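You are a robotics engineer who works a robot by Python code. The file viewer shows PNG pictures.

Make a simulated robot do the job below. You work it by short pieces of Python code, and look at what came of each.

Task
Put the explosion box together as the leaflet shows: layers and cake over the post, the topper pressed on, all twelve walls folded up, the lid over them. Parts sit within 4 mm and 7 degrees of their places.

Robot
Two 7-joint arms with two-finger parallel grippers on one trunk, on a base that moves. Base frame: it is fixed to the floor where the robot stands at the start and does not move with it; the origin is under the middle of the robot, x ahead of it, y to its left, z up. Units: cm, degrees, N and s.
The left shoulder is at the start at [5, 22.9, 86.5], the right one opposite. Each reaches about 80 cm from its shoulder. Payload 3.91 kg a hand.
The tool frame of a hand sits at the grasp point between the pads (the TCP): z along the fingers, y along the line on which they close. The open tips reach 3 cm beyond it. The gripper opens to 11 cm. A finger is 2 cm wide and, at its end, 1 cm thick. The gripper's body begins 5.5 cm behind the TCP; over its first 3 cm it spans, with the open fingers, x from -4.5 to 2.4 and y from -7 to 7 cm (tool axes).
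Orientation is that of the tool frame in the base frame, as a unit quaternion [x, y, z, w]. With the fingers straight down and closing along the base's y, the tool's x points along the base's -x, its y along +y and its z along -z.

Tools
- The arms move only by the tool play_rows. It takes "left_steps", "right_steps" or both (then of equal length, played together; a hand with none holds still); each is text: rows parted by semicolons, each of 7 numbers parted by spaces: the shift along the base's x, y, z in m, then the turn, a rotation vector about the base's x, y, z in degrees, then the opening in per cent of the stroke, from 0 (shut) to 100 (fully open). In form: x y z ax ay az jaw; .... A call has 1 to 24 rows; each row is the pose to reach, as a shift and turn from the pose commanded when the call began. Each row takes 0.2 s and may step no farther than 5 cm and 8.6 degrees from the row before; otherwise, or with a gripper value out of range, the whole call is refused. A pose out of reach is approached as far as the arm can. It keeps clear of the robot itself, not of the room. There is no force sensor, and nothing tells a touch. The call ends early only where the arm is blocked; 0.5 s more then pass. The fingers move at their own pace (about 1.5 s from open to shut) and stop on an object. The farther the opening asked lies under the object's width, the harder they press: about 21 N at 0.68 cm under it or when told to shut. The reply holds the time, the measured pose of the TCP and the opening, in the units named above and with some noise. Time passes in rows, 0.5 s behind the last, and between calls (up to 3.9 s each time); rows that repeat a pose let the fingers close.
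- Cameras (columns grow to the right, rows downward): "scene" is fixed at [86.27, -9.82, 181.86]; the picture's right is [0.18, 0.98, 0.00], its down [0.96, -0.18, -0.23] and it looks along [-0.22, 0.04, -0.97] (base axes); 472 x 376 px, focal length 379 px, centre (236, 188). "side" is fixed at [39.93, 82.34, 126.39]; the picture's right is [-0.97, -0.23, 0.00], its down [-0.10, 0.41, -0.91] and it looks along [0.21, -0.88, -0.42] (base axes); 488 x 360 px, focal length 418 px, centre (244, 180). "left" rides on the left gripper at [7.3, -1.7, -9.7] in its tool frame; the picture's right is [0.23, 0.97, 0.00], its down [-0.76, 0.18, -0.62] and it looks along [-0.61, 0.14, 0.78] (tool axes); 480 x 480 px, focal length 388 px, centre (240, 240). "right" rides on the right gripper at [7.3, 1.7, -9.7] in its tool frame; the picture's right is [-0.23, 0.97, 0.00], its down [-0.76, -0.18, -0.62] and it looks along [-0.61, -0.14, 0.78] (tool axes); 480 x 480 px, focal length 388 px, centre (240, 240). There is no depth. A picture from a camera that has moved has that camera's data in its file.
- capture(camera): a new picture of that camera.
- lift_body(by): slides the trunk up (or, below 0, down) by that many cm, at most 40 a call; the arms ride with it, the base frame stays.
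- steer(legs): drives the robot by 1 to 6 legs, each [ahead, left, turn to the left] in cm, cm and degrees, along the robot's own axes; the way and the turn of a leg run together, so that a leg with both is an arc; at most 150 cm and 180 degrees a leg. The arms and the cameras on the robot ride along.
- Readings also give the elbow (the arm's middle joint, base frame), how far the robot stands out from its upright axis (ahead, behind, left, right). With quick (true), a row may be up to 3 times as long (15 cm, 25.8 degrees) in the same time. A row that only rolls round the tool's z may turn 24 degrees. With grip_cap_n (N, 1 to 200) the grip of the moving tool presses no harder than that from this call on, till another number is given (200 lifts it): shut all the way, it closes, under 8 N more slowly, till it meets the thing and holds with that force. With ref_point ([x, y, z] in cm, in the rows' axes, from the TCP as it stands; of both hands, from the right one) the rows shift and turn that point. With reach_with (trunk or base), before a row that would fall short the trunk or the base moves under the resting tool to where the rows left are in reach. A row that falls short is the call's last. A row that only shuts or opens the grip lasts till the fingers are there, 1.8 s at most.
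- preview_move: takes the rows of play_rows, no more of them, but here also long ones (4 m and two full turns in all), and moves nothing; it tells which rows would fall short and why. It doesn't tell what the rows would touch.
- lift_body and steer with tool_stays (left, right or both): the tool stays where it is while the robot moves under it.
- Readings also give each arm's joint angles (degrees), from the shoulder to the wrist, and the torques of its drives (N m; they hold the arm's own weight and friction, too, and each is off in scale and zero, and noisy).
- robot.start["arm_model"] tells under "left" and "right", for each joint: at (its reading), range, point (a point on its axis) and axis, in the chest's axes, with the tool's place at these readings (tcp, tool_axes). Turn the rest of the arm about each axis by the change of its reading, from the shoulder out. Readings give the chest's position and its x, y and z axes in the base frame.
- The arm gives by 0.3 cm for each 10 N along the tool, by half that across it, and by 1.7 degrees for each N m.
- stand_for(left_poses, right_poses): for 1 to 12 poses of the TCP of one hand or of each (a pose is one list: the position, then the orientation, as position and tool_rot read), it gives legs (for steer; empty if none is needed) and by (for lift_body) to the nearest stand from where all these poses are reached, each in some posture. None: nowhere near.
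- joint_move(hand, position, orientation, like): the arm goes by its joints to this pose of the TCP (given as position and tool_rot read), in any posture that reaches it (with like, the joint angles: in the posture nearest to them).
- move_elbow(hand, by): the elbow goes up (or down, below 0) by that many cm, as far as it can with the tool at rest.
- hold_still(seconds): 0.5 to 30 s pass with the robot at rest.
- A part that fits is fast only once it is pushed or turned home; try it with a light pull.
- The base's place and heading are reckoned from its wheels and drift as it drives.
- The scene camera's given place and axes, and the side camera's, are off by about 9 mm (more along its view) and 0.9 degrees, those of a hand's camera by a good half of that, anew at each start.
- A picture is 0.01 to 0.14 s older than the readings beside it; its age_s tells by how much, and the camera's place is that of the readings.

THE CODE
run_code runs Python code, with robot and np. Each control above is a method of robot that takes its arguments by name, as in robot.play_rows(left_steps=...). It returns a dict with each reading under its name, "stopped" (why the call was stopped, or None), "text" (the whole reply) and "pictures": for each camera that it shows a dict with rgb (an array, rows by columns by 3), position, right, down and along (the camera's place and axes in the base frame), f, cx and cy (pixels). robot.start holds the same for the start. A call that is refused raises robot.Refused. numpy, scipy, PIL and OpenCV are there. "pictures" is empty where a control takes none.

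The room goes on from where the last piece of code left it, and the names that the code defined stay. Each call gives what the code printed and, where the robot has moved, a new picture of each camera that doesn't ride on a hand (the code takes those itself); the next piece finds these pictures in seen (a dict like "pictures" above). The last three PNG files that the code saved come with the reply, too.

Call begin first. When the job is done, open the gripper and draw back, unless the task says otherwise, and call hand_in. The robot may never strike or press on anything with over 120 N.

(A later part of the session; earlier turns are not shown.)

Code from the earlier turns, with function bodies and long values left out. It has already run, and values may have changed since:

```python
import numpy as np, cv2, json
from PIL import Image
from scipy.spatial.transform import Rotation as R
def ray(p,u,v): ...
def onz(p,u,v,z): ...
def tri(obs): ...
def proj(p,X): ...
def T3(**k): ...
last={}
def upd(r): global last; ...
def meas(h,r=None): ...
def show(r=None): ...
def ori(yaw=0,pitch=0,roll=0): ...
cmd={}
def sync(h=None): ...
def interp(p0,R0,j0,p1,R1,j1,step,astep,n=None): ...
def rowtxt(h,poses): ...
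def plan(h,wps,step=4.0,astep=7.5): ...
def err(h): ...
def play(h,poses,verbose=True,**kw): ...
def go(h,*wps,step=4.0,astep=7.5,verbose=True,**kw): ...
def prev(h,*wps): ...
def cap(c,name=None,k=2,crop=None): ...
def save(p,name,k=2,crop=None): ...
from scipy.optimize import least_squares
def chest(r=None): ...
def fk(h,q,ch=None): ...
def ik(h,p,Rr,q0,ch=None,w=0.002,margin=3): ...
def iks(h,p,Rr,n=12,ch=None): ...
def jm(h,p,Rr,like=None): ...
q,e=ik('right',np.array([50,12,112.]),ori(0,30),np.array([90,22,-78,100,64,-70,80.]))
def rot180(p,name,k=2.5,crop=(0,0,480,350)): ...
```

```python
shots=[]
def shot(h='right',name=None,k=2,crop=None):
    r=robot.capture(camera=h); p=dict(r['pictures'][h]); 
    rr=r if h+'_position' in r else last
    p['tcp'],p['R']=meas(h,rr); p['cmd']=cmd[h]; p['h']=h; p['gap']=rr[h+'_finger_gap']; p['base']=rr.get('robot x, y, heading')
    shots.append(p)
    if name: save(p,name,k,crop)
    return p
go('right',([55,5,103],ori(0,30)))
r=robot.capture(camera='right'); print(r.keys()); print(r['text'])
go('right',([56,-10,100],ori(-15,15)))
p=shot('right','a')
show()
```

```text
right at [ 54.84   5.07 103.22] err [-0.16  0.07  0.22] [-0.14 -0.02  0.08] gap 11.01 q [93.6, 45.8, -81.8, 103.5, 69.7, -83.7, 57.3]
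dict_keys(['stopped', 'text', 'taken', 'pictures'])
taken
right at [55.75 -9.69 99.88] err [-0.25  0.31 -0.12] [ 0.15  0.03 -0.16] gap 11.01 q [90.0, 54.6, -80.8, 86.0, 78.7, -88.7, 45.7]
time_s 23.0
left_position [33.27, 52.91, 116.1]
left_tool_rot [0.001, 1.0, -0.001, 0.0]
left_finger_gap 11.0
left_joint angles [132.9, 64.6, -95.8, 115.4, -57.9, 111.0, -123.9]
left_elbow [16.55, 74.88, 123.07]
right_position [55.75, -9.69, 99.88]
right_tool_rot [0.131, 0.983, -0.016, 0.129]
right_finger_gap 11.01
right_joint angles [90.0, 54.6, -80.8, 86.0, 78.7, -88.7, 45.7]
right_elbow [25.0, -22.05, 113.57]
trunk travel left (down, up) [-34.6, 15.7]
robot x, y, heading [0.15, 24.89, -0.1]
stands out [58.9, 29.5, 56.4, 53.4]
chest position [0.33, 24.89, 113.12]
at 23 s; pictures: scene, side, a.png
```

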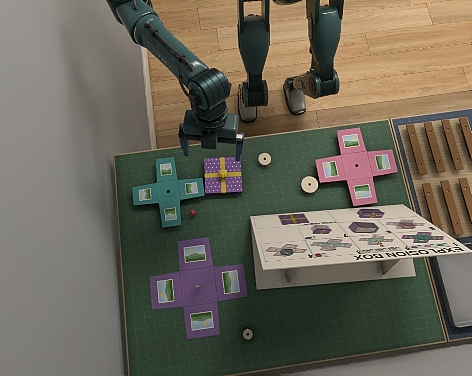

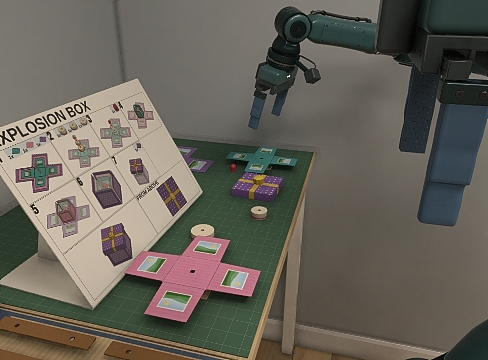

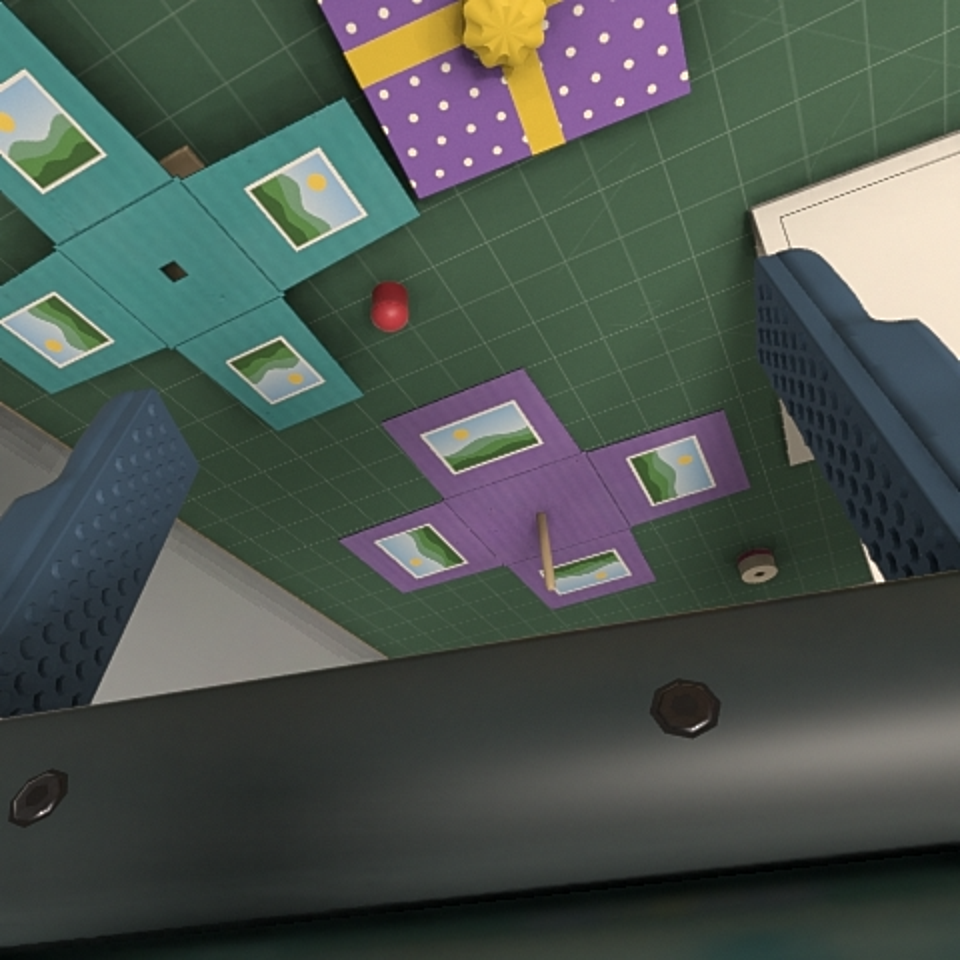

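```python
def camR(p): return R.from_matrix(np.array([p['right'],p['down'],p['along']]).T)
ps=[]
for i in range(4):
    p=cap('right'); ps.append(p); print(p['position'],np.degrees((camR(p)*camR(ps[0]).inv()).as_rotvec()),p['age_s'])
for i in range(4):
    r=upd(robot.hold_still(seconds=0.5)); print(meas('right')[0],err('right'),r['chest position'],r['time_s'])
p=cap('right'); P,Q=meas('right'); print(Q.inv().apply(p['position']-P),(Q.inv()*camR(p)).as_matrix().T)
g0=cv2.cvtColor(ps[0]['rgb'],cv2.COLOR_RGB2GRAY).astype(np.float32)
for q in ps[1:]+[p]:
    print(cv2.phaseCorrelate(g0[:190],cv2.cvtColor(q['rgb'],cv2.COLOR_RGB2GRAY).astype(np.float32)[:190]))
```

```text
[ 46.96  -5.57 107.49] [0. 0. 0.] 0.071
[ 46.96  -5.57 107.49] [0. 0. 0.] 0.071
[ 46.96  -5.57 107.49] [0. 0. 0.] 0.071
[ 46.96  -5.57 107.49] [0. 0. 0.] 0.071
[55.77 -9.68 99.87] (array([-0.23,  0.32, -0.13]), array([ 0.15,  0.03, -0.16])) [0.36, 24.89, 113.11] 23.5
[55.77 -9.68 99.88] (array([-0.23,  0.32, -0.12]), array([ 0.15,  0.03, -0.16])) [0.36, 24.89, 113.11] 24.0
[55.77 -9.67 99.88] (array([-0.23,  0.33, -0.12]), array([ 0.15,  0.03, -0.16])) [0.36, 24.89, 113.11] 24.5
[55.77 -9.67 99.88] (array([-0.23,  0.33, -0.12]), array([ 0.15,  0.03, -0.16])) [0.36, 24.89, 113.11] 25.1
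[ 7.29  1.69 -9.81] [[-0.23  0.97  0.  ]
 [-0.76 -0.18 -0.62]
 [-0.61 -0.14  0.78]]
((0.009471874344058051, 0.0028929593286335376), 0.9941535843743219)
((-0.0005091542512047909, -0.0004519817496628775), 0.9934237512449423)
((0.002984578401452609, -0.003208659716619877), 0.9956172973331477)
((0.10709702682311217, 0.4771139471010173), 0.9895803521076838)
at 25 s; pictures: scene, side
```

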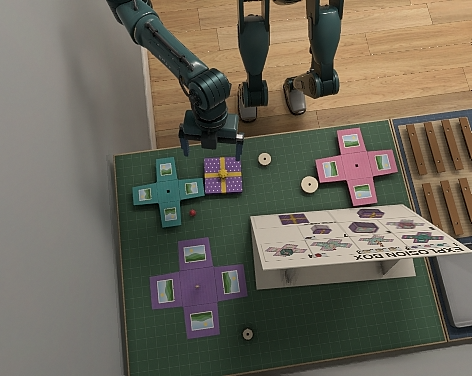

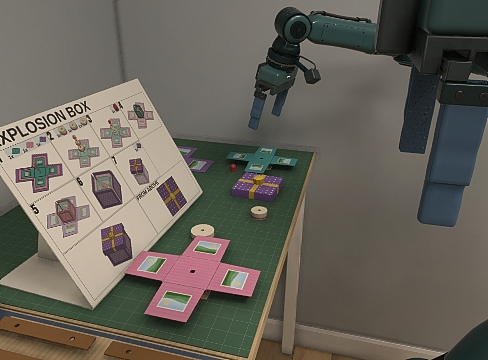

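```python
CT={}; CRm={}
CT['right']=Q.inv().apply(p['position']-P); CRm['right']=Q.inv()*camR(p)
pl=cap('left'); Pl,Ql=meas('left'); CT['left']=Ql.inv().apply(pl['position']-Pl); CRm['left']=Ql.inv()*camR(pl); print(CT)
def look(h,X,Rr,d,u=240,v=130):
    dv=np.array([(u-240)/387.5,(v-240)/387.5,1]); dv/=np.linalg.norm(dv)
    return np.array(X,float)-Rr.apply(CT[h]+CRm[h].apply(dv)*d)
X=[58.5,-8.5,82.5]
cal=[]
for yaw,pit,d,u,v in [(-15,10,24,240,120),(-45,15,24,240,110),(-70,10,26,220,130),(-30,35,26,260,200),(10,30,27,200,150),(35,15,25,240,110),(0,0,32,260,100),(-20,-10,24,240,190)]:
    Rr=ori(yaw,pit); cal.append((look('right',X,Rr,d,u,v),Rr)); print(cal[-1][0])
prev('right',*cal)
```

```text
{'right': array([ 7.29,  1.69, -9.81]), 'left': array([ 7.4 , -1.7 , -9.71])}
[55.32 -7.32 94.65]
[55.83 -5.55 94.63]
[58.68 -3.54 96.06]
[47.9  -2.13 88.56]
[47.91 -6.73 93.33]
[ 54.62 -10.88  95.45]
[ 55.47  -9.35 102.97]
[56.19 -6.43 93.9 ]
every row is in reach
at 25 s; pictures: scene, side
```

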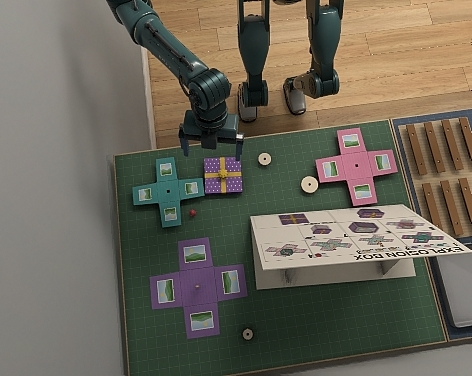

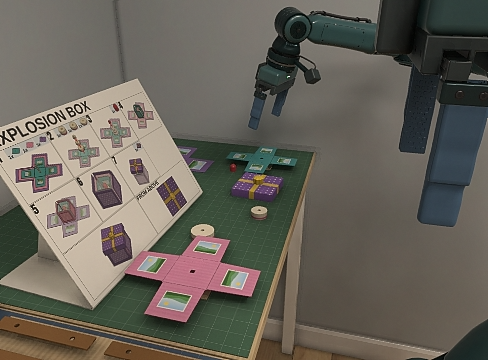

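```python
cal[3]=(look('right',X,ori(-30,30),29,260,170),ori(-30,30)); print(cal[3][0])
def shot(h='right',name=None,k=2,crop=None,wait=0.5):
    if wait: upd(robot.hold_still(seconds=wait))
    p=dict(robot.capture(camera=h)['pictures'][h])
    p['tcp'],p['R']=meas(h); p['h']=h; p['gap']=last[h+'_finger_gap']; p['base']=last.get('robot x, y, heading'); p['q']=last[h+'_joint angles']
    p['raw']={k:np.array(p[k]) for k in('position','right','down','along')}
    if h in globals().get('CAL',{}): applycal(p)
    shots.append(p)
    if name: save(p,name,k,crop)
    return p
C=[]
for w in cal:
    go('right',w); C.append(shot()); print(last['right_elbow'])
def mosaic(ps,name,cols=4,k=1,crop=(0,0,480,360)):
    ims=[Image.fromarray(p['rgb'] if isinstance(p,dict) else p).crop(crop) if crop else Image.fromarray(p['rgb'] if isinstance(p,dict) else p) for p in ps]
    w,h=ims[0].size; M=Image.new('RGB',(w*min(cols,len(ims)),h*((len(ims)+cols-1)//cols)))
    for i,im in enumerate(ims): M.paste(im,(w*(i%cols),h*(i//cols)))
    M.resize((int(M.width*k),int(M.height*k)),Image.BICUBIC).save(name+'.png')
mosaic(C,'a',3)
```

```text
[46.9  -1.78 92.88]
right at [55.28 -7.07 94.74] err [-0.04  0.25  0.09] [ 0.17 -0.1  -0.22] gap 11.01 q [84.9, 51.6, -81.8, 85.5, 79.1, -87.1, 48.6]
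[25.81, -21.34, 111.53]
right at [55.83 -5.42 94.57] err [ 0.    0.13 -0.06] [-0.3  -0.21 -0.37] gap 11.01 q [86.5, 47.0, -84.5, 86.3, 72.2, -91.1, 83.8]
[28.0, -19.79, 111.52]
right at [58.69 -3.51 96.16] err [0.01 0.03 0.1 ] [-0.09  0.24 -0.24] gap 11.01 q [87.4, 36.1, -81.3, 69.1, 75.6, -98.2, 101.5]
[31.38, -14.59, 111.74]
right at [46.69 -1.87 92.93] err [-0.21 -0.09  0.05] [-0.09 -0.09  0.22] gap 11.01 q [84.1, 57.4, -90.0, 121.0, 54.8, -89.5, 94.2]
[23.63, -23.18, 110.95]
right at [48.07 -6.65 93.46] err [0.16 0.08 0.13] [ 0.01 -0.39 -0.14] gap 11.01 q [83.1, 74.6, -87.8, 117.7, 68.0, -62.0, 38.3]
[15.3, -27.22, 111.43]
right at [ 54.63 -10.77  95.56] err [0.01 0.11 0.11] [0.16 0.1  0.14] gap 11.01 q [89.4, 60.0, -87.1, 83.7, 92.7, -77.6, -11.8]
[22.27, -24.07, 112.73]
right at [ 55.38  -9.34 102.95] err [-0.09  0.01 -0.02] [-0.23 -0.23  0.  ] gap 11.01 q [100.8, 46.8, -90.2, 70.1, 94.1, -99.6, 23.5]
[27.34, -19.55, 116.55]
right at [56.05 -6.4  93.79] err [-0.14  0.03 -0.11] [-0.12 -0.07  0.23] gap 11.01 q [90.5, 39.5, -91.7, 60.3, 97.4, -96.6, 40.8]
[30.4, -16.28, 113.17]
at 39 s; pictures: scene, side, a.png
```

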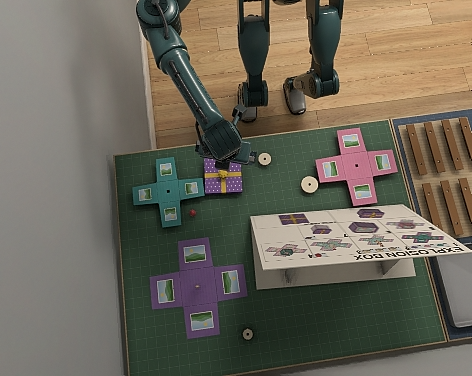

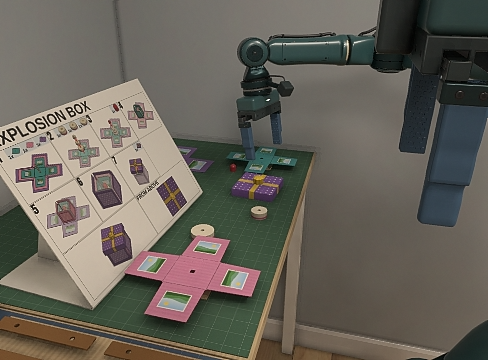

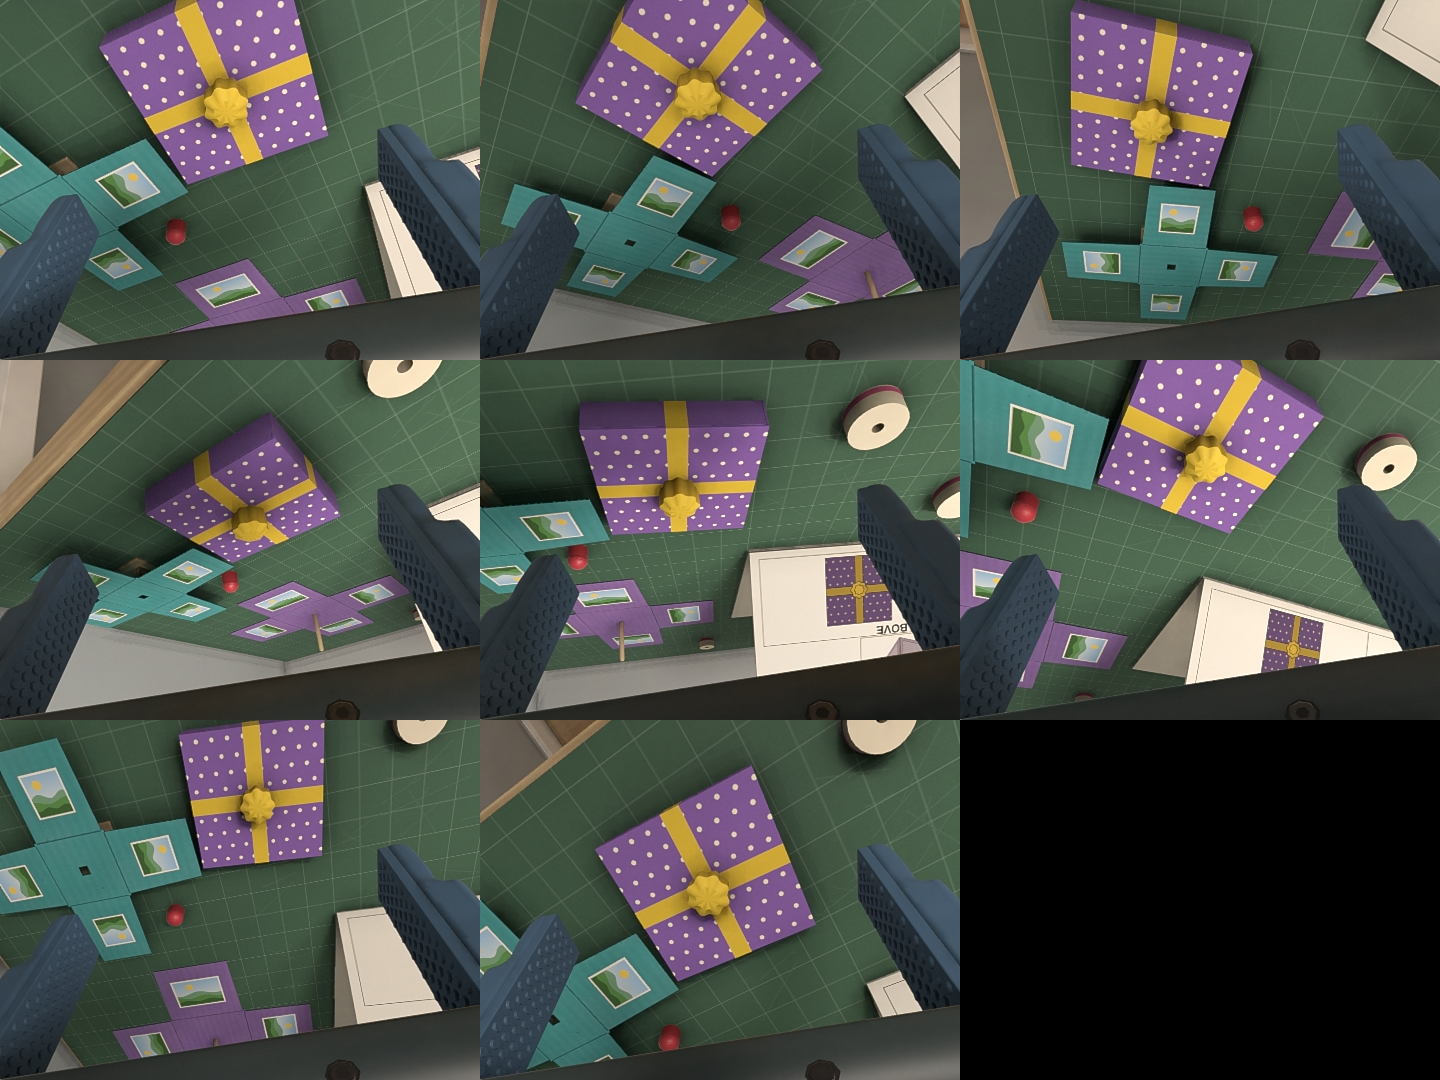

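```python
import scipy.ndimage as ndi
def topview(p,x0,x1,y0,y1,z,k=30):
    # image: up=+x, left=+y
    xs=x1-(np.arange(int((x1-x0)*k))+.5)/k; ys=y1-(np.arange(int((y1-y0)*k))+.5)/k
    Xg,Yg=np.meshgrid(xs,ys,indexing='ij'); uv=proj(p,np.stack([Xg,Yg,np.full_like(Xg,z)],-1)).astype(np.float32)
    return cv2.remap(p['rgb'],uv[...,0]-.5,uv[...,1]-.5,cv2.INTER_CUBIC)
def dots(p):
    im=p['rgb'].astype(float); g=im[...,1]
    m=(g>150)&(im[...,2]>130)
    lab,n=ndi.label(m); out=[]
    for i,sl in enumerate(ndi.find_objects(lab)):
        a=(lab[sl]==i+1).sum()
        if a<3 or a>70: continue
        y0,y1,x0,x1=sl[0].start-2,sl[0].stop+2,sl[1].start-2,sl[1].stop+2
        if y0<0 or x0<0 or x1>480 or y1>480: continue
        pa=im[y0:y1,x0:x1]; ring=np.r_[pa[0],pa[-1],pa[:,0],pa[:,-1]]
        if not np.all((ring[:,2]>ring[:,1]+15)&(ring[:,0]>ring[:,1]+8)): continue
        w=np.clip(pa[...,1]-np.median(ring[:,1])-10,0,None); cy,cx=ndi.center_of_mass(w)
        u,v=x0+cx+.5,y0+cy+.5; Xw=onz(p,u,v,82.2)
        if abs(Xw[0]-58.5)<7 and abs(Xw[1]+8.5)<7: out.append((u,v))
    return np.array(out)
DD=[dots(p) for p in C]; print([len(d) for d in DD])
mosaic([topview(p,50,67,-17,0,82.2,20) for p in C],'a',4,1,None)
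```

```text
[50, 51, 57, 45, 50, 50, 54, 54]
at 39 s; pictures: a.png
```

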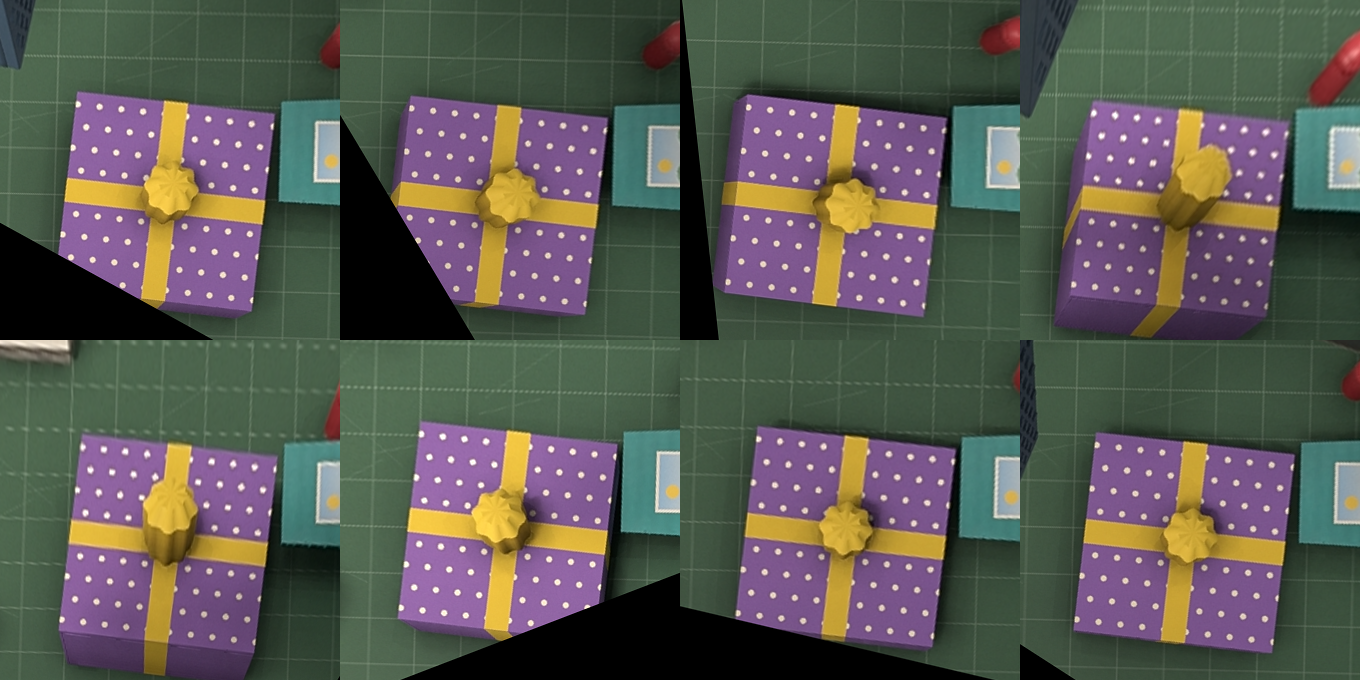

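```python
corn=np.array([(77,92),(71,96),(67,95),(74,101),(82,94),(81,82),(78,86),(77,93)],float)
sh=np.c_[-(corn[:,1]-corn[7,1])/20,-(corn[:,0]-corn[7,0])/20]
ref=np.array([onz(C[7],u,v,82.2)[:2] for u,v in DD[7]])
obs=[];pts=[np.r_[x,82.2] for x in ref]
for i,(p,d) in enumerate(zip(C,DD)):
    W=np.array([onz(p,u,v,82.2)[:2] for u,v in d])-sh[i]
    for (u,v),w in zip(d,W):
        dd=np.linalg.norm(ref-w,axis=1); j=dd.argmin()
        if dd[j]<0.4: obs.append((i,j,u,v))
def suns(p):
    im=p['rgb'].astype(float); y=(im[...,0]-im[...,2])
    m=(y>45)&(im[...,0]>150)&(im[...,1]>120); lab,n=ndi.label(m); out=[]
    for i,sl in enumerate(ndi.find_objects(lab)):
        a=(lab[sl]==i+1).sum()
        if a<3 or a>400: continue
        y0,y1,x0,x1=sl[0].start-2,sl[0].stop+2,sl[1].start-2,sl[1].stop+2
        if y0<0 or x0<0 or x1>480 or y1>480: continue
        pa=im[y0:y1,x0:x1]; ring=np.r_[pa[0],pa[-1],pa[:,0],pa[:,-1]]
        if np.median(ring[:,1])<130 or np.median(ring[:,2]-ring[:,0])<-12: continue
        w=np.clip(y[y0:y1,x0:x1]-15,0,None); cy,cx=ndi.center_of_mass(w); out.append((x0+cx+.5,y0+cy+.5))
    return out
sp=[]
for i,p in enumerate(C):
    for u,v in suns(p):
        w=onz(p,u,v,82.0)
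        if w[0]>69: w=onz(p,u,v,80)
        print(i,np.round([u,v],1),w)
        k=[k for k,x in enumerate(sp) if np.linalg.norm(x[0]-w)<3]
        if k: sp[k[0]][1].append((i,u,v))
        else: sp.append((w,[(i,u,v)]))
for w,o in sp:
    if len(o)>=2:
        pts.append(w); obs+=[(i,len(pts)-1,u,v) for i,u,v in o]
print(len(obs),len(pts))
```

```text
0 [220.2   4.9] [52.79 -6.16 82.  ]
0 [238.9  22.9] [53.94 -5.74 82.  ]
0 [218.9  31.8] [53.82 -6.83 82.  ]
0 [141.6  41.1] [ 52.28 -10.55  82.  ]
0 [292.7  47.4] [56.38 -3.81 82.  ]
0 [180.4  48.8] [53.56 -9.03 82.  ]
0 [123.3  49.5] [ 52.15 -11.64  82.  ]
0 [161.9  57. ] [ 53.44 -10.13  82.  ]
0 [143.8  65. ] [ 53.31 -11.23  82.  ]
0 [180.9  72. ] [54.6  -9.71 82.  ]
0 [126.3  72.8] [ 53.18 -12.32  82.  ]
0 [145.8  87. ] [ 54.34 -11.9   82.  ]
0 [133.  177.3] [ 59.04 -16.71  82.  ]
0 [126.5 266.8] [ 66.52 -23.62  82.  ]
0 [217.1 289.3] [ 76.17 -20.13  80.  ]
0 [336.4 301.3] [ 85.18 -10.01  80.  ]
1 [283.6  35.9] [58.36 -3.8  82.  ]
1 [223.6  44.3] [55.93 -5.74 82.  ]
1 [183.5 190.3] [ 58.79 -16.44  82.  ]
1 [320.7 252.3] [ 75.78 -19.83  80.  ]
2 [121.3  37.9] [52.72 -3.56 82.  ]
2 [213.6 212.3] [ 58.64 -16.42  82.  ]
2 [389.3 233.6] [ 75.68 -19.79  80.  ]
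2 [134.2 265.8] [ 51.73 -23.98  82.  ]
2 [286.  268.2] [ 66.08 -23.31  82.  ]
3 [189.8 208.4] [ 58.91 -16.63  82.  ]
3 [376.8 230.9] [84.83 -9.97 80.  ]
3 [272.1 241.7] [ 75.95 -20.05  80.  ]
3 [198.4 249.9] [ 66.33 -23.49  82.  ]
3 [106.2 258.9] [ 59.55 -30.95  82.  ]
3 [347.9 264.9] [ 94.86 -19.02  80.  ]
3 [264.2 273.8] [ 85.97 -29.14  80.  ]
4 [ 81.6 162.1] [ 59.17 -16.81  82.  ]
4 [ 37.2 219. ] [ 66.65 -23.74  82.  ]
4 [114.2 235.6] [ 76.39 -20.29  80.  ]
4 [211.3 252.2] [ 85.41 -10.22  80.  ]
4 [160.2 280.8] [ 95.63 -19.39  80.  ]
5 [258.6   7. ] [52.91 -9.49 82.  ]
5 [238.5  22.1] [ 53.94 -10.16  82.  ]
5 [200.5  26.4] [ 54.85 -11.93  82.  ]
5 [256.6  32. ] [54.07 -9.07 82.  ]
5 [219.5  36.4] [ 54.98 -10.84  82.  ]
5 [237.6  45.7] [55.1  -9.75 82.  ]
5 [95.4 76.2] [ 59.54 -16.66  82.  ]
5 [ 36.5 220.6] [ 76.67 -20.19  80.  ]
5 [134.5 286.8] [85.83 -9.97 80.  ]
6 [36.4 65.6] [ 52.38 -24.06  82.  ]
6 [162.4 129.2] [ 59.2  -16.64  82.  ]
6 [ 13.  170.5] [ 59.79 -30.9   82.  ]
6 [122.3 216.4] [ 66.63 -23.5   82.  ]
6 [189.2 267.5] [ 76.27 -20.04  80.  ]
6 [288.3 305.8] [85.32 -9.96 80.  ]
6 [147.6 333. ] [ 86.39 -29.14  80.  ]
7 [144.1 254.1] [ 58.92 -16.71  82.  ]
456 65
at 39 s; pictures: none, as the robot has not moved
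```

```python
def ba(C,obs,pts,sp_=0.03,sr_=0.05,fitk=False):
    O=np.array(obs); ci=O[:,0].astype(int); pj=O[:,1].astype(int); n=len(C); pts=np.array(pts)
    Rm=R.from_matrix(np.array([np.array([p['raw']['right'],p['raw']['down'],p['raw']['along']]).T for p in C])); Tm=np.array([p['raw']['position'] for p in C])
    def f(x):
        dt,dr,fk_=x[:3],x[3:6],x[6:8]; e=x[8:8+6*n].reshape(n,6); X=x[8+6*n:].reshape(-1,3)
        Rc=Rm*R.from_rotvec(np.radians(dr+e[:,3:])); Tc=Tm+Rm.apply(dt+e[:,:3])
        Y=Rc[ci].inv().apply(X[pj]-Tc[ci]); xy=Y[:,:2]/Y[:,2:]
        uv=240+(387.5+fk_[0])*xy*(1+fk_[1]*(xy**2).sum(1,keepdims=True))
        return np.r_[((uv-O[:,2:])/0.2).ravel(),e[:,:3].ravel()/sp_,e[:,3:].ravel()/sr_,dt/0.5,dr/0.6,fk_/([5,0.1] if fitk else [1e-3,1e-6]),(X-pts).ravel()/20]
    o=least_squares(f,np.r_[np.zeros(8+6*n),pts.ravel()],loss='soft_l1',f_scale=2,x_scale='jac',max_nfev=60)
    x=o.x; res=o.fun[:2*len(O)]*0.2
    cov=np.linalg.pinv(o.jac.T@o.jac)
    print('dt',x[:3],'dr',x[3:6],'f,k',x[6],round(x[7],4),'rms',np.sqrt(np.mean(res**2)),'sd',np.sqrt(np.diag(cov))[:8]); print(x[8:8+6*n].reshape(n,6))
    return x,x[8+6*n:].reshape(-1,3),res
x,Xs,res=ba(C,obs,pts)
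print(Xs[:len(ref),2].mean(),Xs[:len(ref),2].std(),Xs[len(ref):])
x2,Xs2,res=ba(C,obs,pts,fitk=True)
```

```text
dt [0.43 0.11 0.09] dr [0.19 0.33 0.02] f,k 1.5021832103711411e-06 0.0 rms 4.337674522441806 sd [0.04 0.07 0.11 0.06 0.11 0.09 0.   0.  ]
[[ 0.01  0.01 -0.    0.06 -0.03  0.02]
 [-0.01  0.01 -0.03 -0.05 -0.02  0.01]
 [-0.01 -0.09  0.05  0.04  0.08 -0.05]
 [ 0.02  0.02 -0.06 -0.02 -0.03  0.06]
 [ 0.03  0.04  0.08  0.02  0.06  0.01]
 [-0.01 -0.04 -0.03 -0.    0.01 -0.01]
 [-0.08 -0.01 -0.03  0.01 -0.07 -0.09]
 [ 0.02  0.03  0.05 -0.05  0.01  0.03]]
82.0171197525928 0.005290152355038202 [[ 53.34  -5.88  83.47]
 [ 53.14 -10.06  84.1 ]
 [ 54.93  -3.33  86.73]
 [ 59.28 -16.11  82.13]
 [ 66.68 -22.9   82.12]
 [ 76.21 -19.42  80.14]
 [ 85.14  -9.37  80.16]
 [ 52.52 -23.49  82.16]
 [ 59.9  -30.24  82.14]
 [ 95.24 -18.37  80.11]
 [ 86.2  -28.36  80.14]]
dt [0.43 0.11 0.06] dr [0.23 0.34 0.02] f,k 1.3468011962692703 0.0021 rms 4.337030186132072 sd [0.05 0.07 0.11 0.07 0.11 0.09 0.94 0.  ]
[[ 0.01  0.   -0.    0.06 -0.03  0.02]
 [-0.01  0.01 -0.02 -0.04 -0.02  0.01]
 [-0.01 -0.09  0.05  0.04  0.07 -0.05]
 [ 0.02  0.02 -0.06 -0.03 -0.02  0.07]
 [ 0.03  0.04  0.08  0.01  0.05  0.01]
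 [-0.01 -0.05 -0.03  0.    0.01 -0.02]
 [-0.08 -0.01 -0.03  0.02 -0.06 -0.09]
 [ 0.02  0.03  0.04 -0.06  0.01  0.03]]
at 39 s; pictures: none, as the robot has not moved
```

```python
bad={len(ref),len(ref)+1,len(ref)+2}
obs2=[o for o in obs if o[1] not in bad]
x,Xs,res=ba(C,obs2,pts,0.02,0.03)
print(Xs[:len(ref),2].mean(),Xs[len(ref)+3:])
CAL={'right':(x[:3].copy(),x[3:6].copy())}
def applycal(p):
    dt,dr=CAL[p['h']]; r_=p['raw']; Rm=R.from_matrix(np.array([r_['right'],r_['down'],r_['along']]).T)
    p['position']=r_['position']+Rm.apply(dt); M=(Rm*R.from_rotvec(np.radians(dr))).as_matrix()
    p['right'],p['down'],p['along']=M.T
for p in C: applycal(p)
mosaic([topview(C[i],46,74,-38,-10,82.13,25) for i in (2,6)],'a',2,1,None)
save(C[3],'b',4,(0,150,480,330))
```

```text
dt [0.43 0.12 0.08] dr [ 0.21  0.37 -0.03] f,k 1.3510710700981791e-06 -0.0 rms 0.0605224684531405 sd [0.04 0.05 0.08 0.05 0.09 0.07 0.   0.  ]
[[ 0.   -0.01 -0.01  0.02 -0.02  0.02]
 [-0.    0.02 -0.02 -0.02 -0.03  0.01]
 [-0.   -0.09  0.04  0.03  0.05 -0.04]
 [ 0.01  0.02 -0.05 -0.03 -0.02  0.04]
 [ 0.03  0.04  0.09  0.01  0.06  0.01]
 [-0.01 -0.04 -0.02  0.02  0.   -0.01]
 [-0.1  -0.01 -0.02  0.   -0.04 -0.06]
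 [ 0.02  0.03  0.04 -0.03  0.01  0.02]]
82.02686960221419 [[ 59.29 -16.1   82.14]
 [ 66.69 -22.87  82.14]
 [ 76.22 -19.39  80.15]
 [ 85.16  -9.33  80.15]
 [ 52.53 -23.48  82.19]
 [ 59.91 -30.2   82.17]
 [ 95.32 -18.35  80.09]
 [ 86.21 -28.31  80.15]]
at 39 s; pictures: a.png, b.png
```

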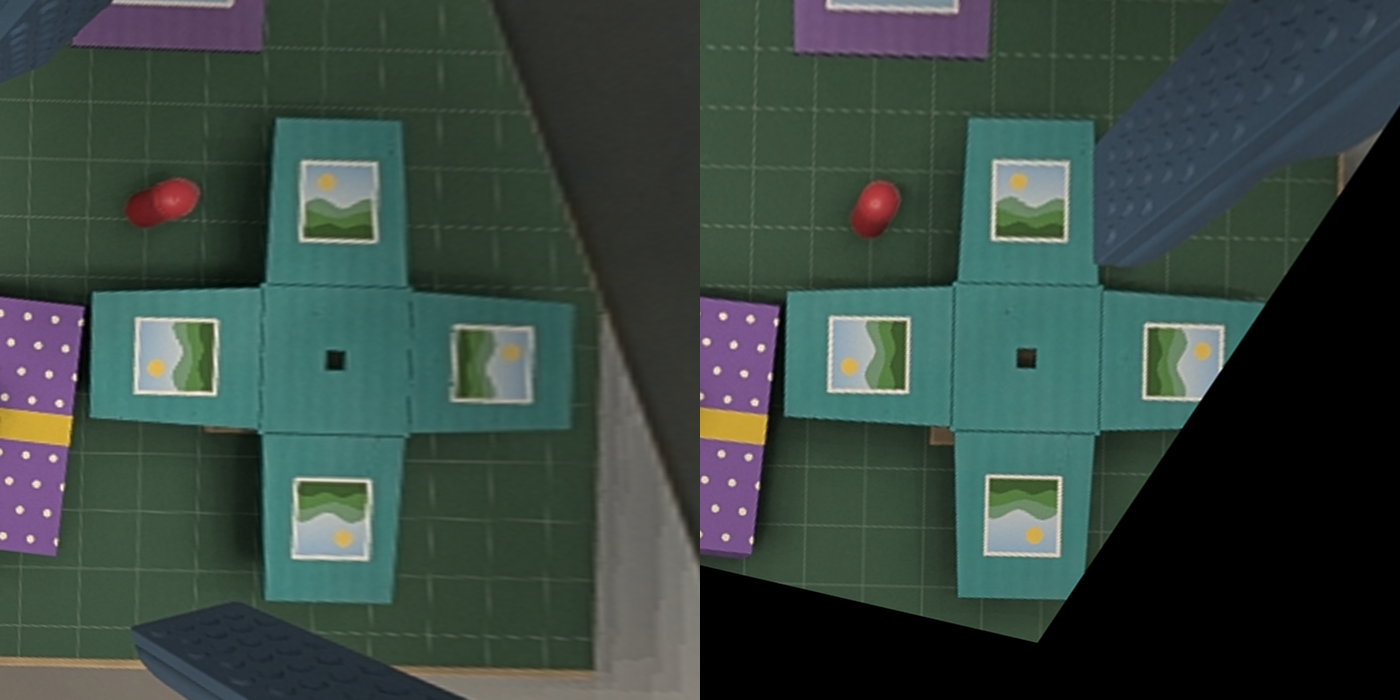

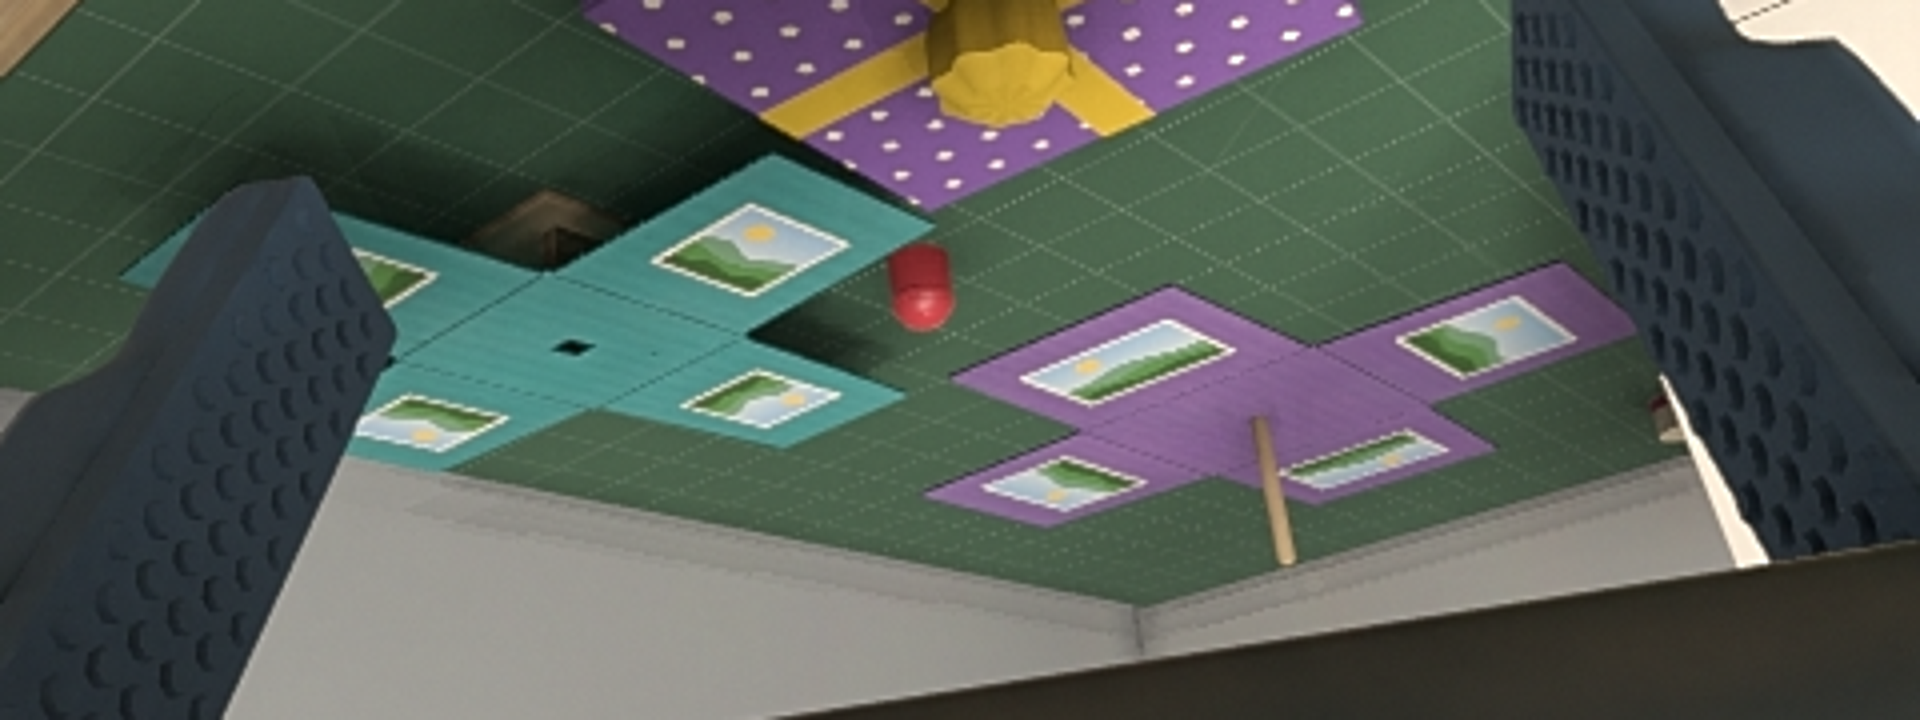

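```python
p=C[6]
def toolpt(p,X): return p['tcp']+p['R'].apply(X)
def overlay(p,name,lines=(),pts=(),k=4,crop=None,col=(255,0,0)):
    crop=crop or (0,0,p['rgb'].shape[1],p['rgb'].shape[0])
    im=np.array(Image.fromarray(p['rgb']).crop(crop).resize((int((crop[2]-crop[0])*k),int((crop[3]-crop[1])*k)),Image.BICUBIC))
    f=lambda X:((proj(p,np.array(X,float))-crop[:2])*k-.5)
    for L in lines: cv2.polylines(im,[np.round(f(L)*16).astype(np.int32)],False,col,1,cv2.LINE_AA,4)
    for X in pts:
        c=np.round(f(X)).astype(int); cv2.drawMarker(im,(int(c[0]),int(c[1])),col,cv2.MARKER_CROSS,9,1)
    if name: Image.fromarray(im).save(name+'.png')
    return im
def padlines(p,g=None):
    g=p['gap']/2 if g is None else g/2
    return [toolpt(p,[[1,sg*g,-2],[1,sg*g,3],[-1,sg*g,3],[-1,sg*g,-2]]) for sg in(-1,1)]
a=overlay(p,None,padlines(p),k=6,crop=(10,170,130,290)); b=overlay(p,None,padlines(p),k=6,crop=(350,110,470,230))
Image.fromarray(np.hstack([a,b])).save('a.png')
```

```text
at 39 s; pictures: a.png
```

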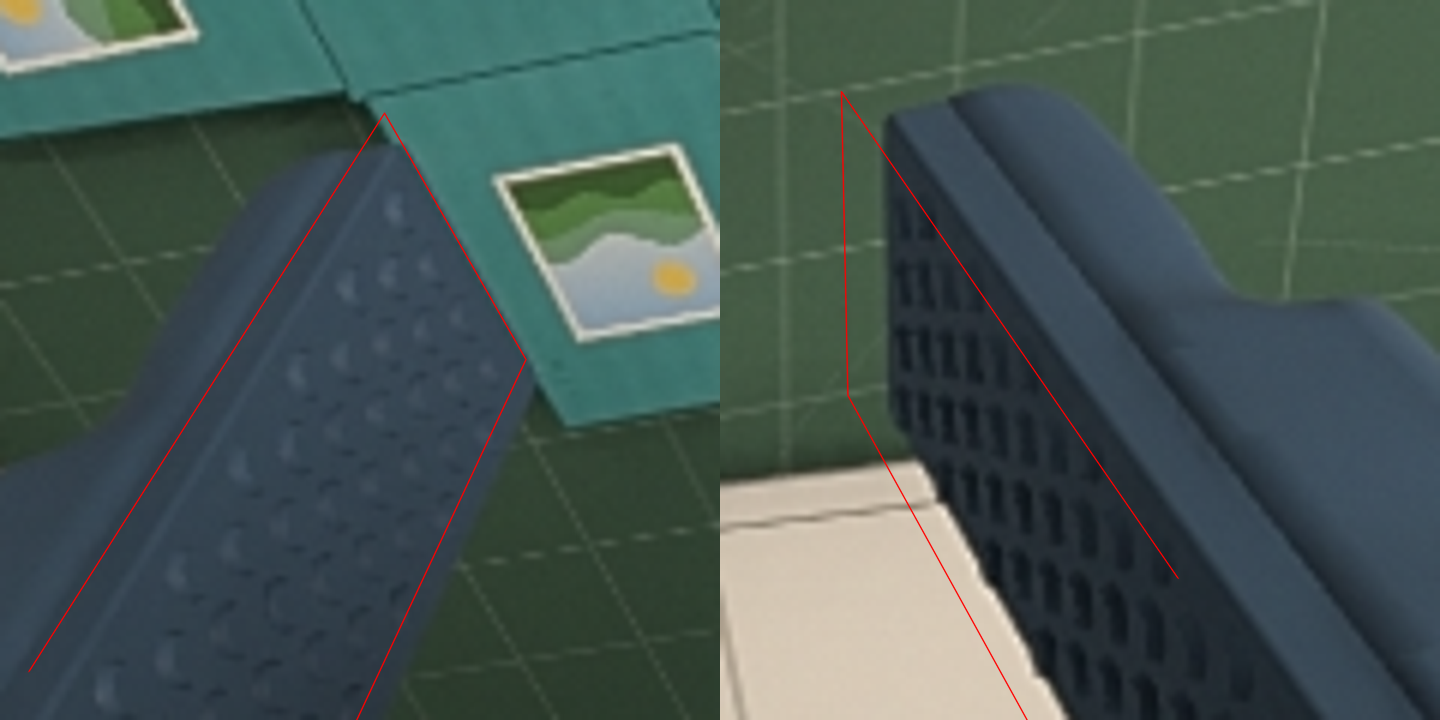

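```python
def toolray(p,u,v):
    o,d=ray(p,u,v); return p['R'].inv().apply(o-p['tcp']),p['R'].inv().apply(d)
def tritool(obs):
    A=np.zeros((3,3));b=np.zeros(3);rs=[]
    for p,u,v,sg in obs:
        o,d=toolray(p,u,v); o=o-np.array([0,sg*p['gap']/2,0]);M=np.eye(3)-np.outer(d,d);A+=M;b+=M@o;rs.append((o,M))
    X=np.linalg.solve(A,b); return X,[round(float(np.linalg.norm(M@(X-o))),3) for o,M in rs]
print(tritool([(p,76.2,194.5,-1),(p,377.5,129.7,1)]),tritool([(p,99.2,233,-1),(p,378.3,180,1)]))
for p in C: print(toolray(p,240,240))
go('right',([56,-3,100],ori(0,10)))
G=[]
for j in (60,30,8):
    go('right',(None,None,j)); G.append(shot())
ims=[overlay(p,None,padlines(p),k=3,crop=(130,120,370,300)) for p in G]
Image.fromarray(np.vstack(ims)).save('a.png')
```

```text
(array([0.92, 0.16, 2.68]), [0.013, 0.013]) (array([-1.  ,  0.16,  2.7 ]), [0.031, 0.031])
(array([ 7.12,  2.14, -9.84]), array([-0.61, -0.14,  0.78]))
(array([ 7.01,  2.06, -9.82]), array([-0.61, -0.13,  0.78]))
(array([ 7.09,  2.17, -9.92]), array([-0.6 , -0.13,  0.79]))
(array([ 7.  ,  2.19, -9.61]), array([-0.61, -0.13,  0.78]))
(array([ 7.25,  2.02, -9.79]), array([-0.61, -0.13,  0.78]))
(array([ 6.9 ,  2.06, -9.72]), array([-0.61, -0.13,  0.78]))
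(array([ 7.02,  2.26, -9.76]), array([-0.61, -0.13,  0.78]))
(array([ 7.18,  2.15, -9.94]), array([-0.6 , -0.13,  0.79]))
right at [ 55.89  -3.   100.15] err [-0.11  0.    0.15] [ 0.08 -0.1   0.35] gap 11.01 q [96.1, 47.1, -88.4, 84.1, 87.4, -88.3, 36.7]
right at [ 55.89  -2.99 100.14] err [-0.11  0.01  0.14] [ 0.08 -0.1   0.35] gap 6.64 q [96.1, 47.1, -88.4, 84.1, 87.5, -88.3, 36.7]
right at [ 55.89  -2.99 100.14] err [-0.11  0.01  0.14] [ 0.08 -0.1   0.35] gap 3.36 q [96.1, 47.1, -88.4, 84.1, 87.5, -88.3, 36.7]
right at [ 55.89  -2.99 100.14] err [-0.11  0.01  0.14] [ 0.08 -0.1   0.35] gap 0.91 q [96.1, 47.1, -88.4, 84.1, 87.5, -88.3, 36.7]
at 45 s; pictures: scene, side, a.png
```

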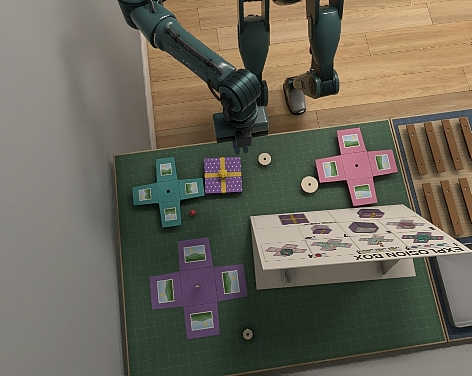

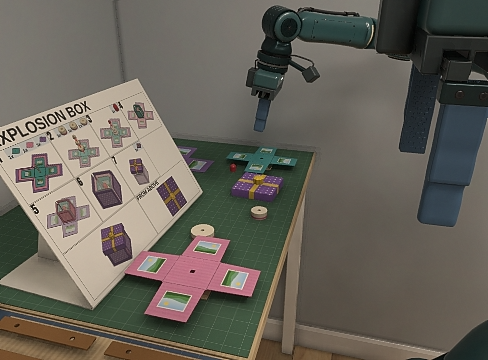

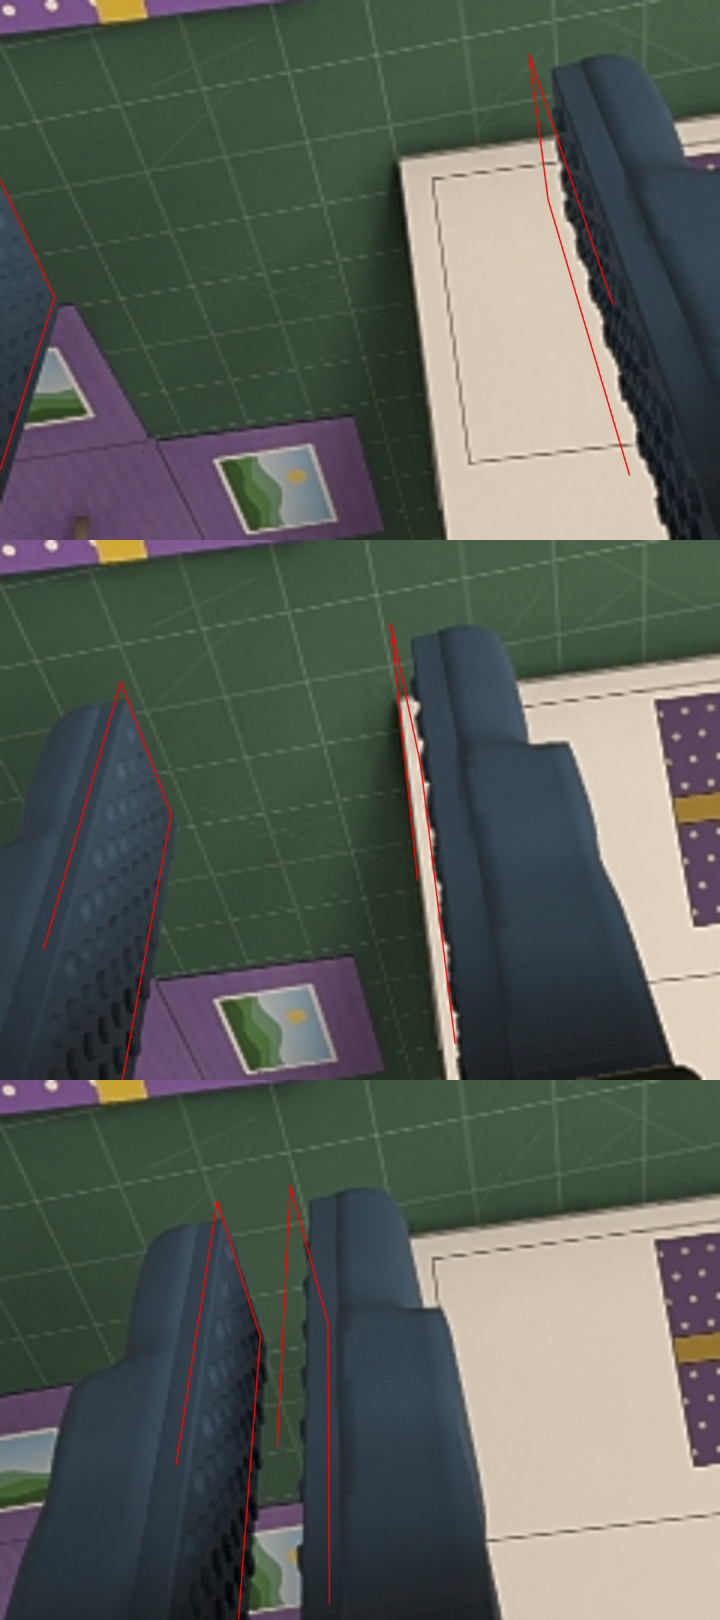

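```python
x3,Xs3,res=ba(C,obs2,pts,0.1,0.2)
e=x3[8:8+48].reshape(8,6)
rows=[]
for i,p in enumerate(C):
    r_=p['raw']; Rm=R.from_matrix(np.array([r_['right'],r_['down'],r_['along']]).T)
    Tc=r_['position']+Rm.apply(x3[:3]+e[i,:3]); Rc=Rm*R.from_rotvec(np.radians(x3[3:6]+e[i,3:]))
    Rt=Rc*CRm['right'].inv()
    Tt=Tc-Rt.apply([7.07,2.13,-9.8])
    Tcam=p['position']-(camR(p)*CRm['right'].inv()).apply([7.07,2.13,-9.8])
    rows.append(np.r_[Tt-cal[i][0],Tt-p['tcp'],Tt-Tcam,np.degrees((cal[i][1].inv()*Rt).as_rotvec()),np.degrees((p['R'].inv()*Rt).as_rotvec())])
rows=np.array(rows); print(rows); print(rows.mean(0)); print(rows.std(0))
```

```text
dt [0.43 0.08 0.09] dr [0.13 0.26 0.12] f,k -1.203662755293531e-07 0.0 rms 0.04479253016260645 sd [0.1  0.15 0.25 0.15 0.23 0.19 0.   0.  ]
[[ 0.02  0.01 -0.01  0.06 -0.05  0.01]
 [ 0.01  0.03 -0.01 -0.02 -0.05  0.01]
 [-0.05 -0.08  0.08  0.03  0.19  0.  ]
 [ 0.04  0.03 -0.06  0.   -0.06  0.1 ]
 [ 0.04  0.05  0.06  0.02  0.06 -0.  ]
 [-0.04 -0.06 -0.06 -0.04  0.07 -0.01]
 [-0.04 -0.01 -0.04  0.02 -0.12 -0.14]
 [ 0.04  0.03  0.06 -0.07  0.    0.03]]
[[-0.1   0.37  0.08 -0.06  0.1  -0.02 -0.02 -0.01 -0.02 -0.54 -0.03  0.13 -0.26  0.12 -0.02]
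 [ 0.03  0.13 -0.08  0.04 -0.02 -0.   -0.02 -0.02  0.01 -0.42 -0.17  0.01 -0.33  0.09 -0.11]
 [ 0.09  0.18 -0.01  0.07  0.11 -0.08 -0.03  0.01 -0.15 -0.2   0.01  0.07 -0.53  0.17 -0.12]
 [-0.01  0.01 -0.1   0.2   0.12 -0.14 -0.03  0.03  0.03 -0.33  0.17 -0.15 -0.47  0.09 -0.11]
 [ 0.1   0.07 -0.03 -0.06 -0.   -0.12  0.08  0.02 -0.   -0.21 -0.28  0.21 -0.49 -0.04 -0.09]
 [-0.11  0.14 -0.01  0.06  0.06 -0.12 -0.06 -0.07 -0.04 -0.56 -0.06 -0.12 -0.5   0.02 -0.16]
 [-0.1   0.16 -0.07 -0.02  0.15 -0.06 -0.07 -0.07  0.   -0.12 -0.08 -0.02 -0.24  0.04 -0.02]
 [-0.18  0.19 -0.02 -0.03  0.13  0.07  0.05 -0.02 -0.05 -0.24 -0.04 -0.27 -0.37  0.07 -0.05]]
[-0.03  0.16 -0.03  0.03  0.08 -0.06 -0.01 -0.02 -0.03 -0.33 -0.06 -0.02 -0.4   0.07 -0.08]
[0.1  0.1  0.05 0.08 0.06 0.07 0.05 0.04 0.05 0.15 0.12 0.15 0.11 0.06 0.05]
at 45 s; pictures: none, as the robot has not moved
```

```python
go('right',([38,8,106],ori(0,15),100))
t0=last['time_s']
r=upd(robot.steer(legs=[[16,-17,0]])); show(); sync(); print(last['time_s']-t0)
```

```text
right at [ 38.04   7.9  105.93] err [ 0.04 -0.1  -0.07] [-0.34 -0.29 -0.04] gap 10.65 q [106.5, 50.3, -83.8, 127.5, 95.0, -95.5, 77.3]
STOPPED: stopped in leg 1: the robot was blocked (the scanner: something stands in an arm's way); the commanded pose is now the measured one
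time_s 52.7
left_position [45.39, 40.35, 116.05]
left_tool_rot [0.0, 1.0, -0.001, 0.001]
left_finger_gap 11.0
left_joint angles [133.1, 64.4, -95.6, 115.1, -57.7, 111.3, -123.9]
left_elbow [28.68, 62.35, 123.15]
right_position [50.02, -4.48, 105.77]
right_tool_rot [-0.002, 0.991, -0.001, 0.131]
right_finger_gap 11.03
right_joint angles [106.4, 50.3, -83.8, 127.4, 95.2, -95.4, 77.1]
right_elbow [37.89, -33.09, 119.24]
trunk travel left (down, up) [-34.9, 15.4]
robot x, y, heading [12.32, 12.35, 0.1]
stands out [40.6, 29.5, 56.4, 51.6]
chest position [12.45, 12.48, 112.92]
6.0
at 53 s; pictures: scene, side
```

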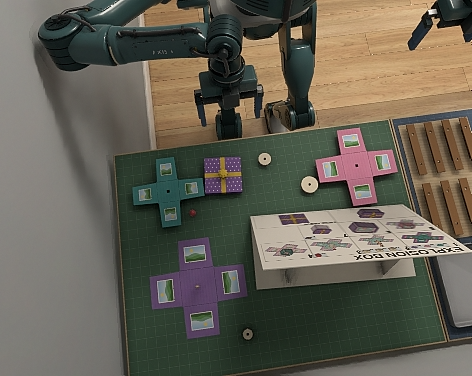

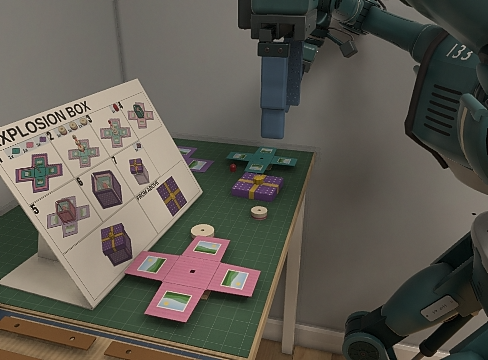

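```python
def drive(x,y,hd):
    x0,y0,h0=last['robot x, y, heading']; c,s_=np.cos(np.radians(h0)),np.sin(np.radians(h0))
    dx,dy=x-x0,y-y0; legs=[]
    if np.hypot(dx,dy)>0.3: legs.append([c*dx+s_*dy,-s_*dx+c*dy,0])
    if abs(hd-h0)>0.5: legs.append([0,0,hd-h0])
    t0=last['time_s']; r=upd(robot.steer(legs=[[float(v) for v in l] for l in legs])); sync()
    print('base',r['robot x, y, heading'],'dt',round(r['time_s']-t0,1),'R',r['right_position'],'elbow',r['right_elbow'],'L',r['left_position'],r['stands out'])
def predict(h,poses,every=2):
    q=np.array(last[h+'_joint angles'],float); out=[]
    for p,Rr,j in poses[::-1][::every][::-1]:
        q,e=ik(h,np.array(p),Rr,q,margin=0.5); out.append((q,e,fk(h,q)[2]))
    return out
def sgo(h,*wps,ymin=-30.5,step=4.0,astep=7.5,**kw):
    poses=plan(h,wps,step,astep); pr=predict(h,poses)
    ey=min(x[2][3][1] for x in pr); em=max(x[1] for x in pr)
    if ey<ymin or em>0.3:
        raise RuntimeError('predicted elbow y %.1f, ik err %.2f, q %s'%(ey,em,np.round(pr[-1][0])))
    r=play(h,poses,**kw); print('   elbow',r[h+'_elbow'],'pred',pr[-1][2][3]); return r
drive(12.3,21,25)
drive(20,21,25)
```

```text
base [11.98, 21.11, 25.0] dt 2.8 R [53.57, 21.8, 105.81] elbow [54.53, -9.29, 119.31] L [30.3, 60.52, 116.03] [40.6, 29.5, 56.3, 51.6]
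base [20.07, 21.01, 25.2] dt 1.3 R [61.54, 21.87, 105.87] elbow [62.49, -9.34, 119.43] L [38.29, 60.52, 116.06] [40.6, 29.5, 56.3, 51.7]
at 57 s; pictures: scene, side
```

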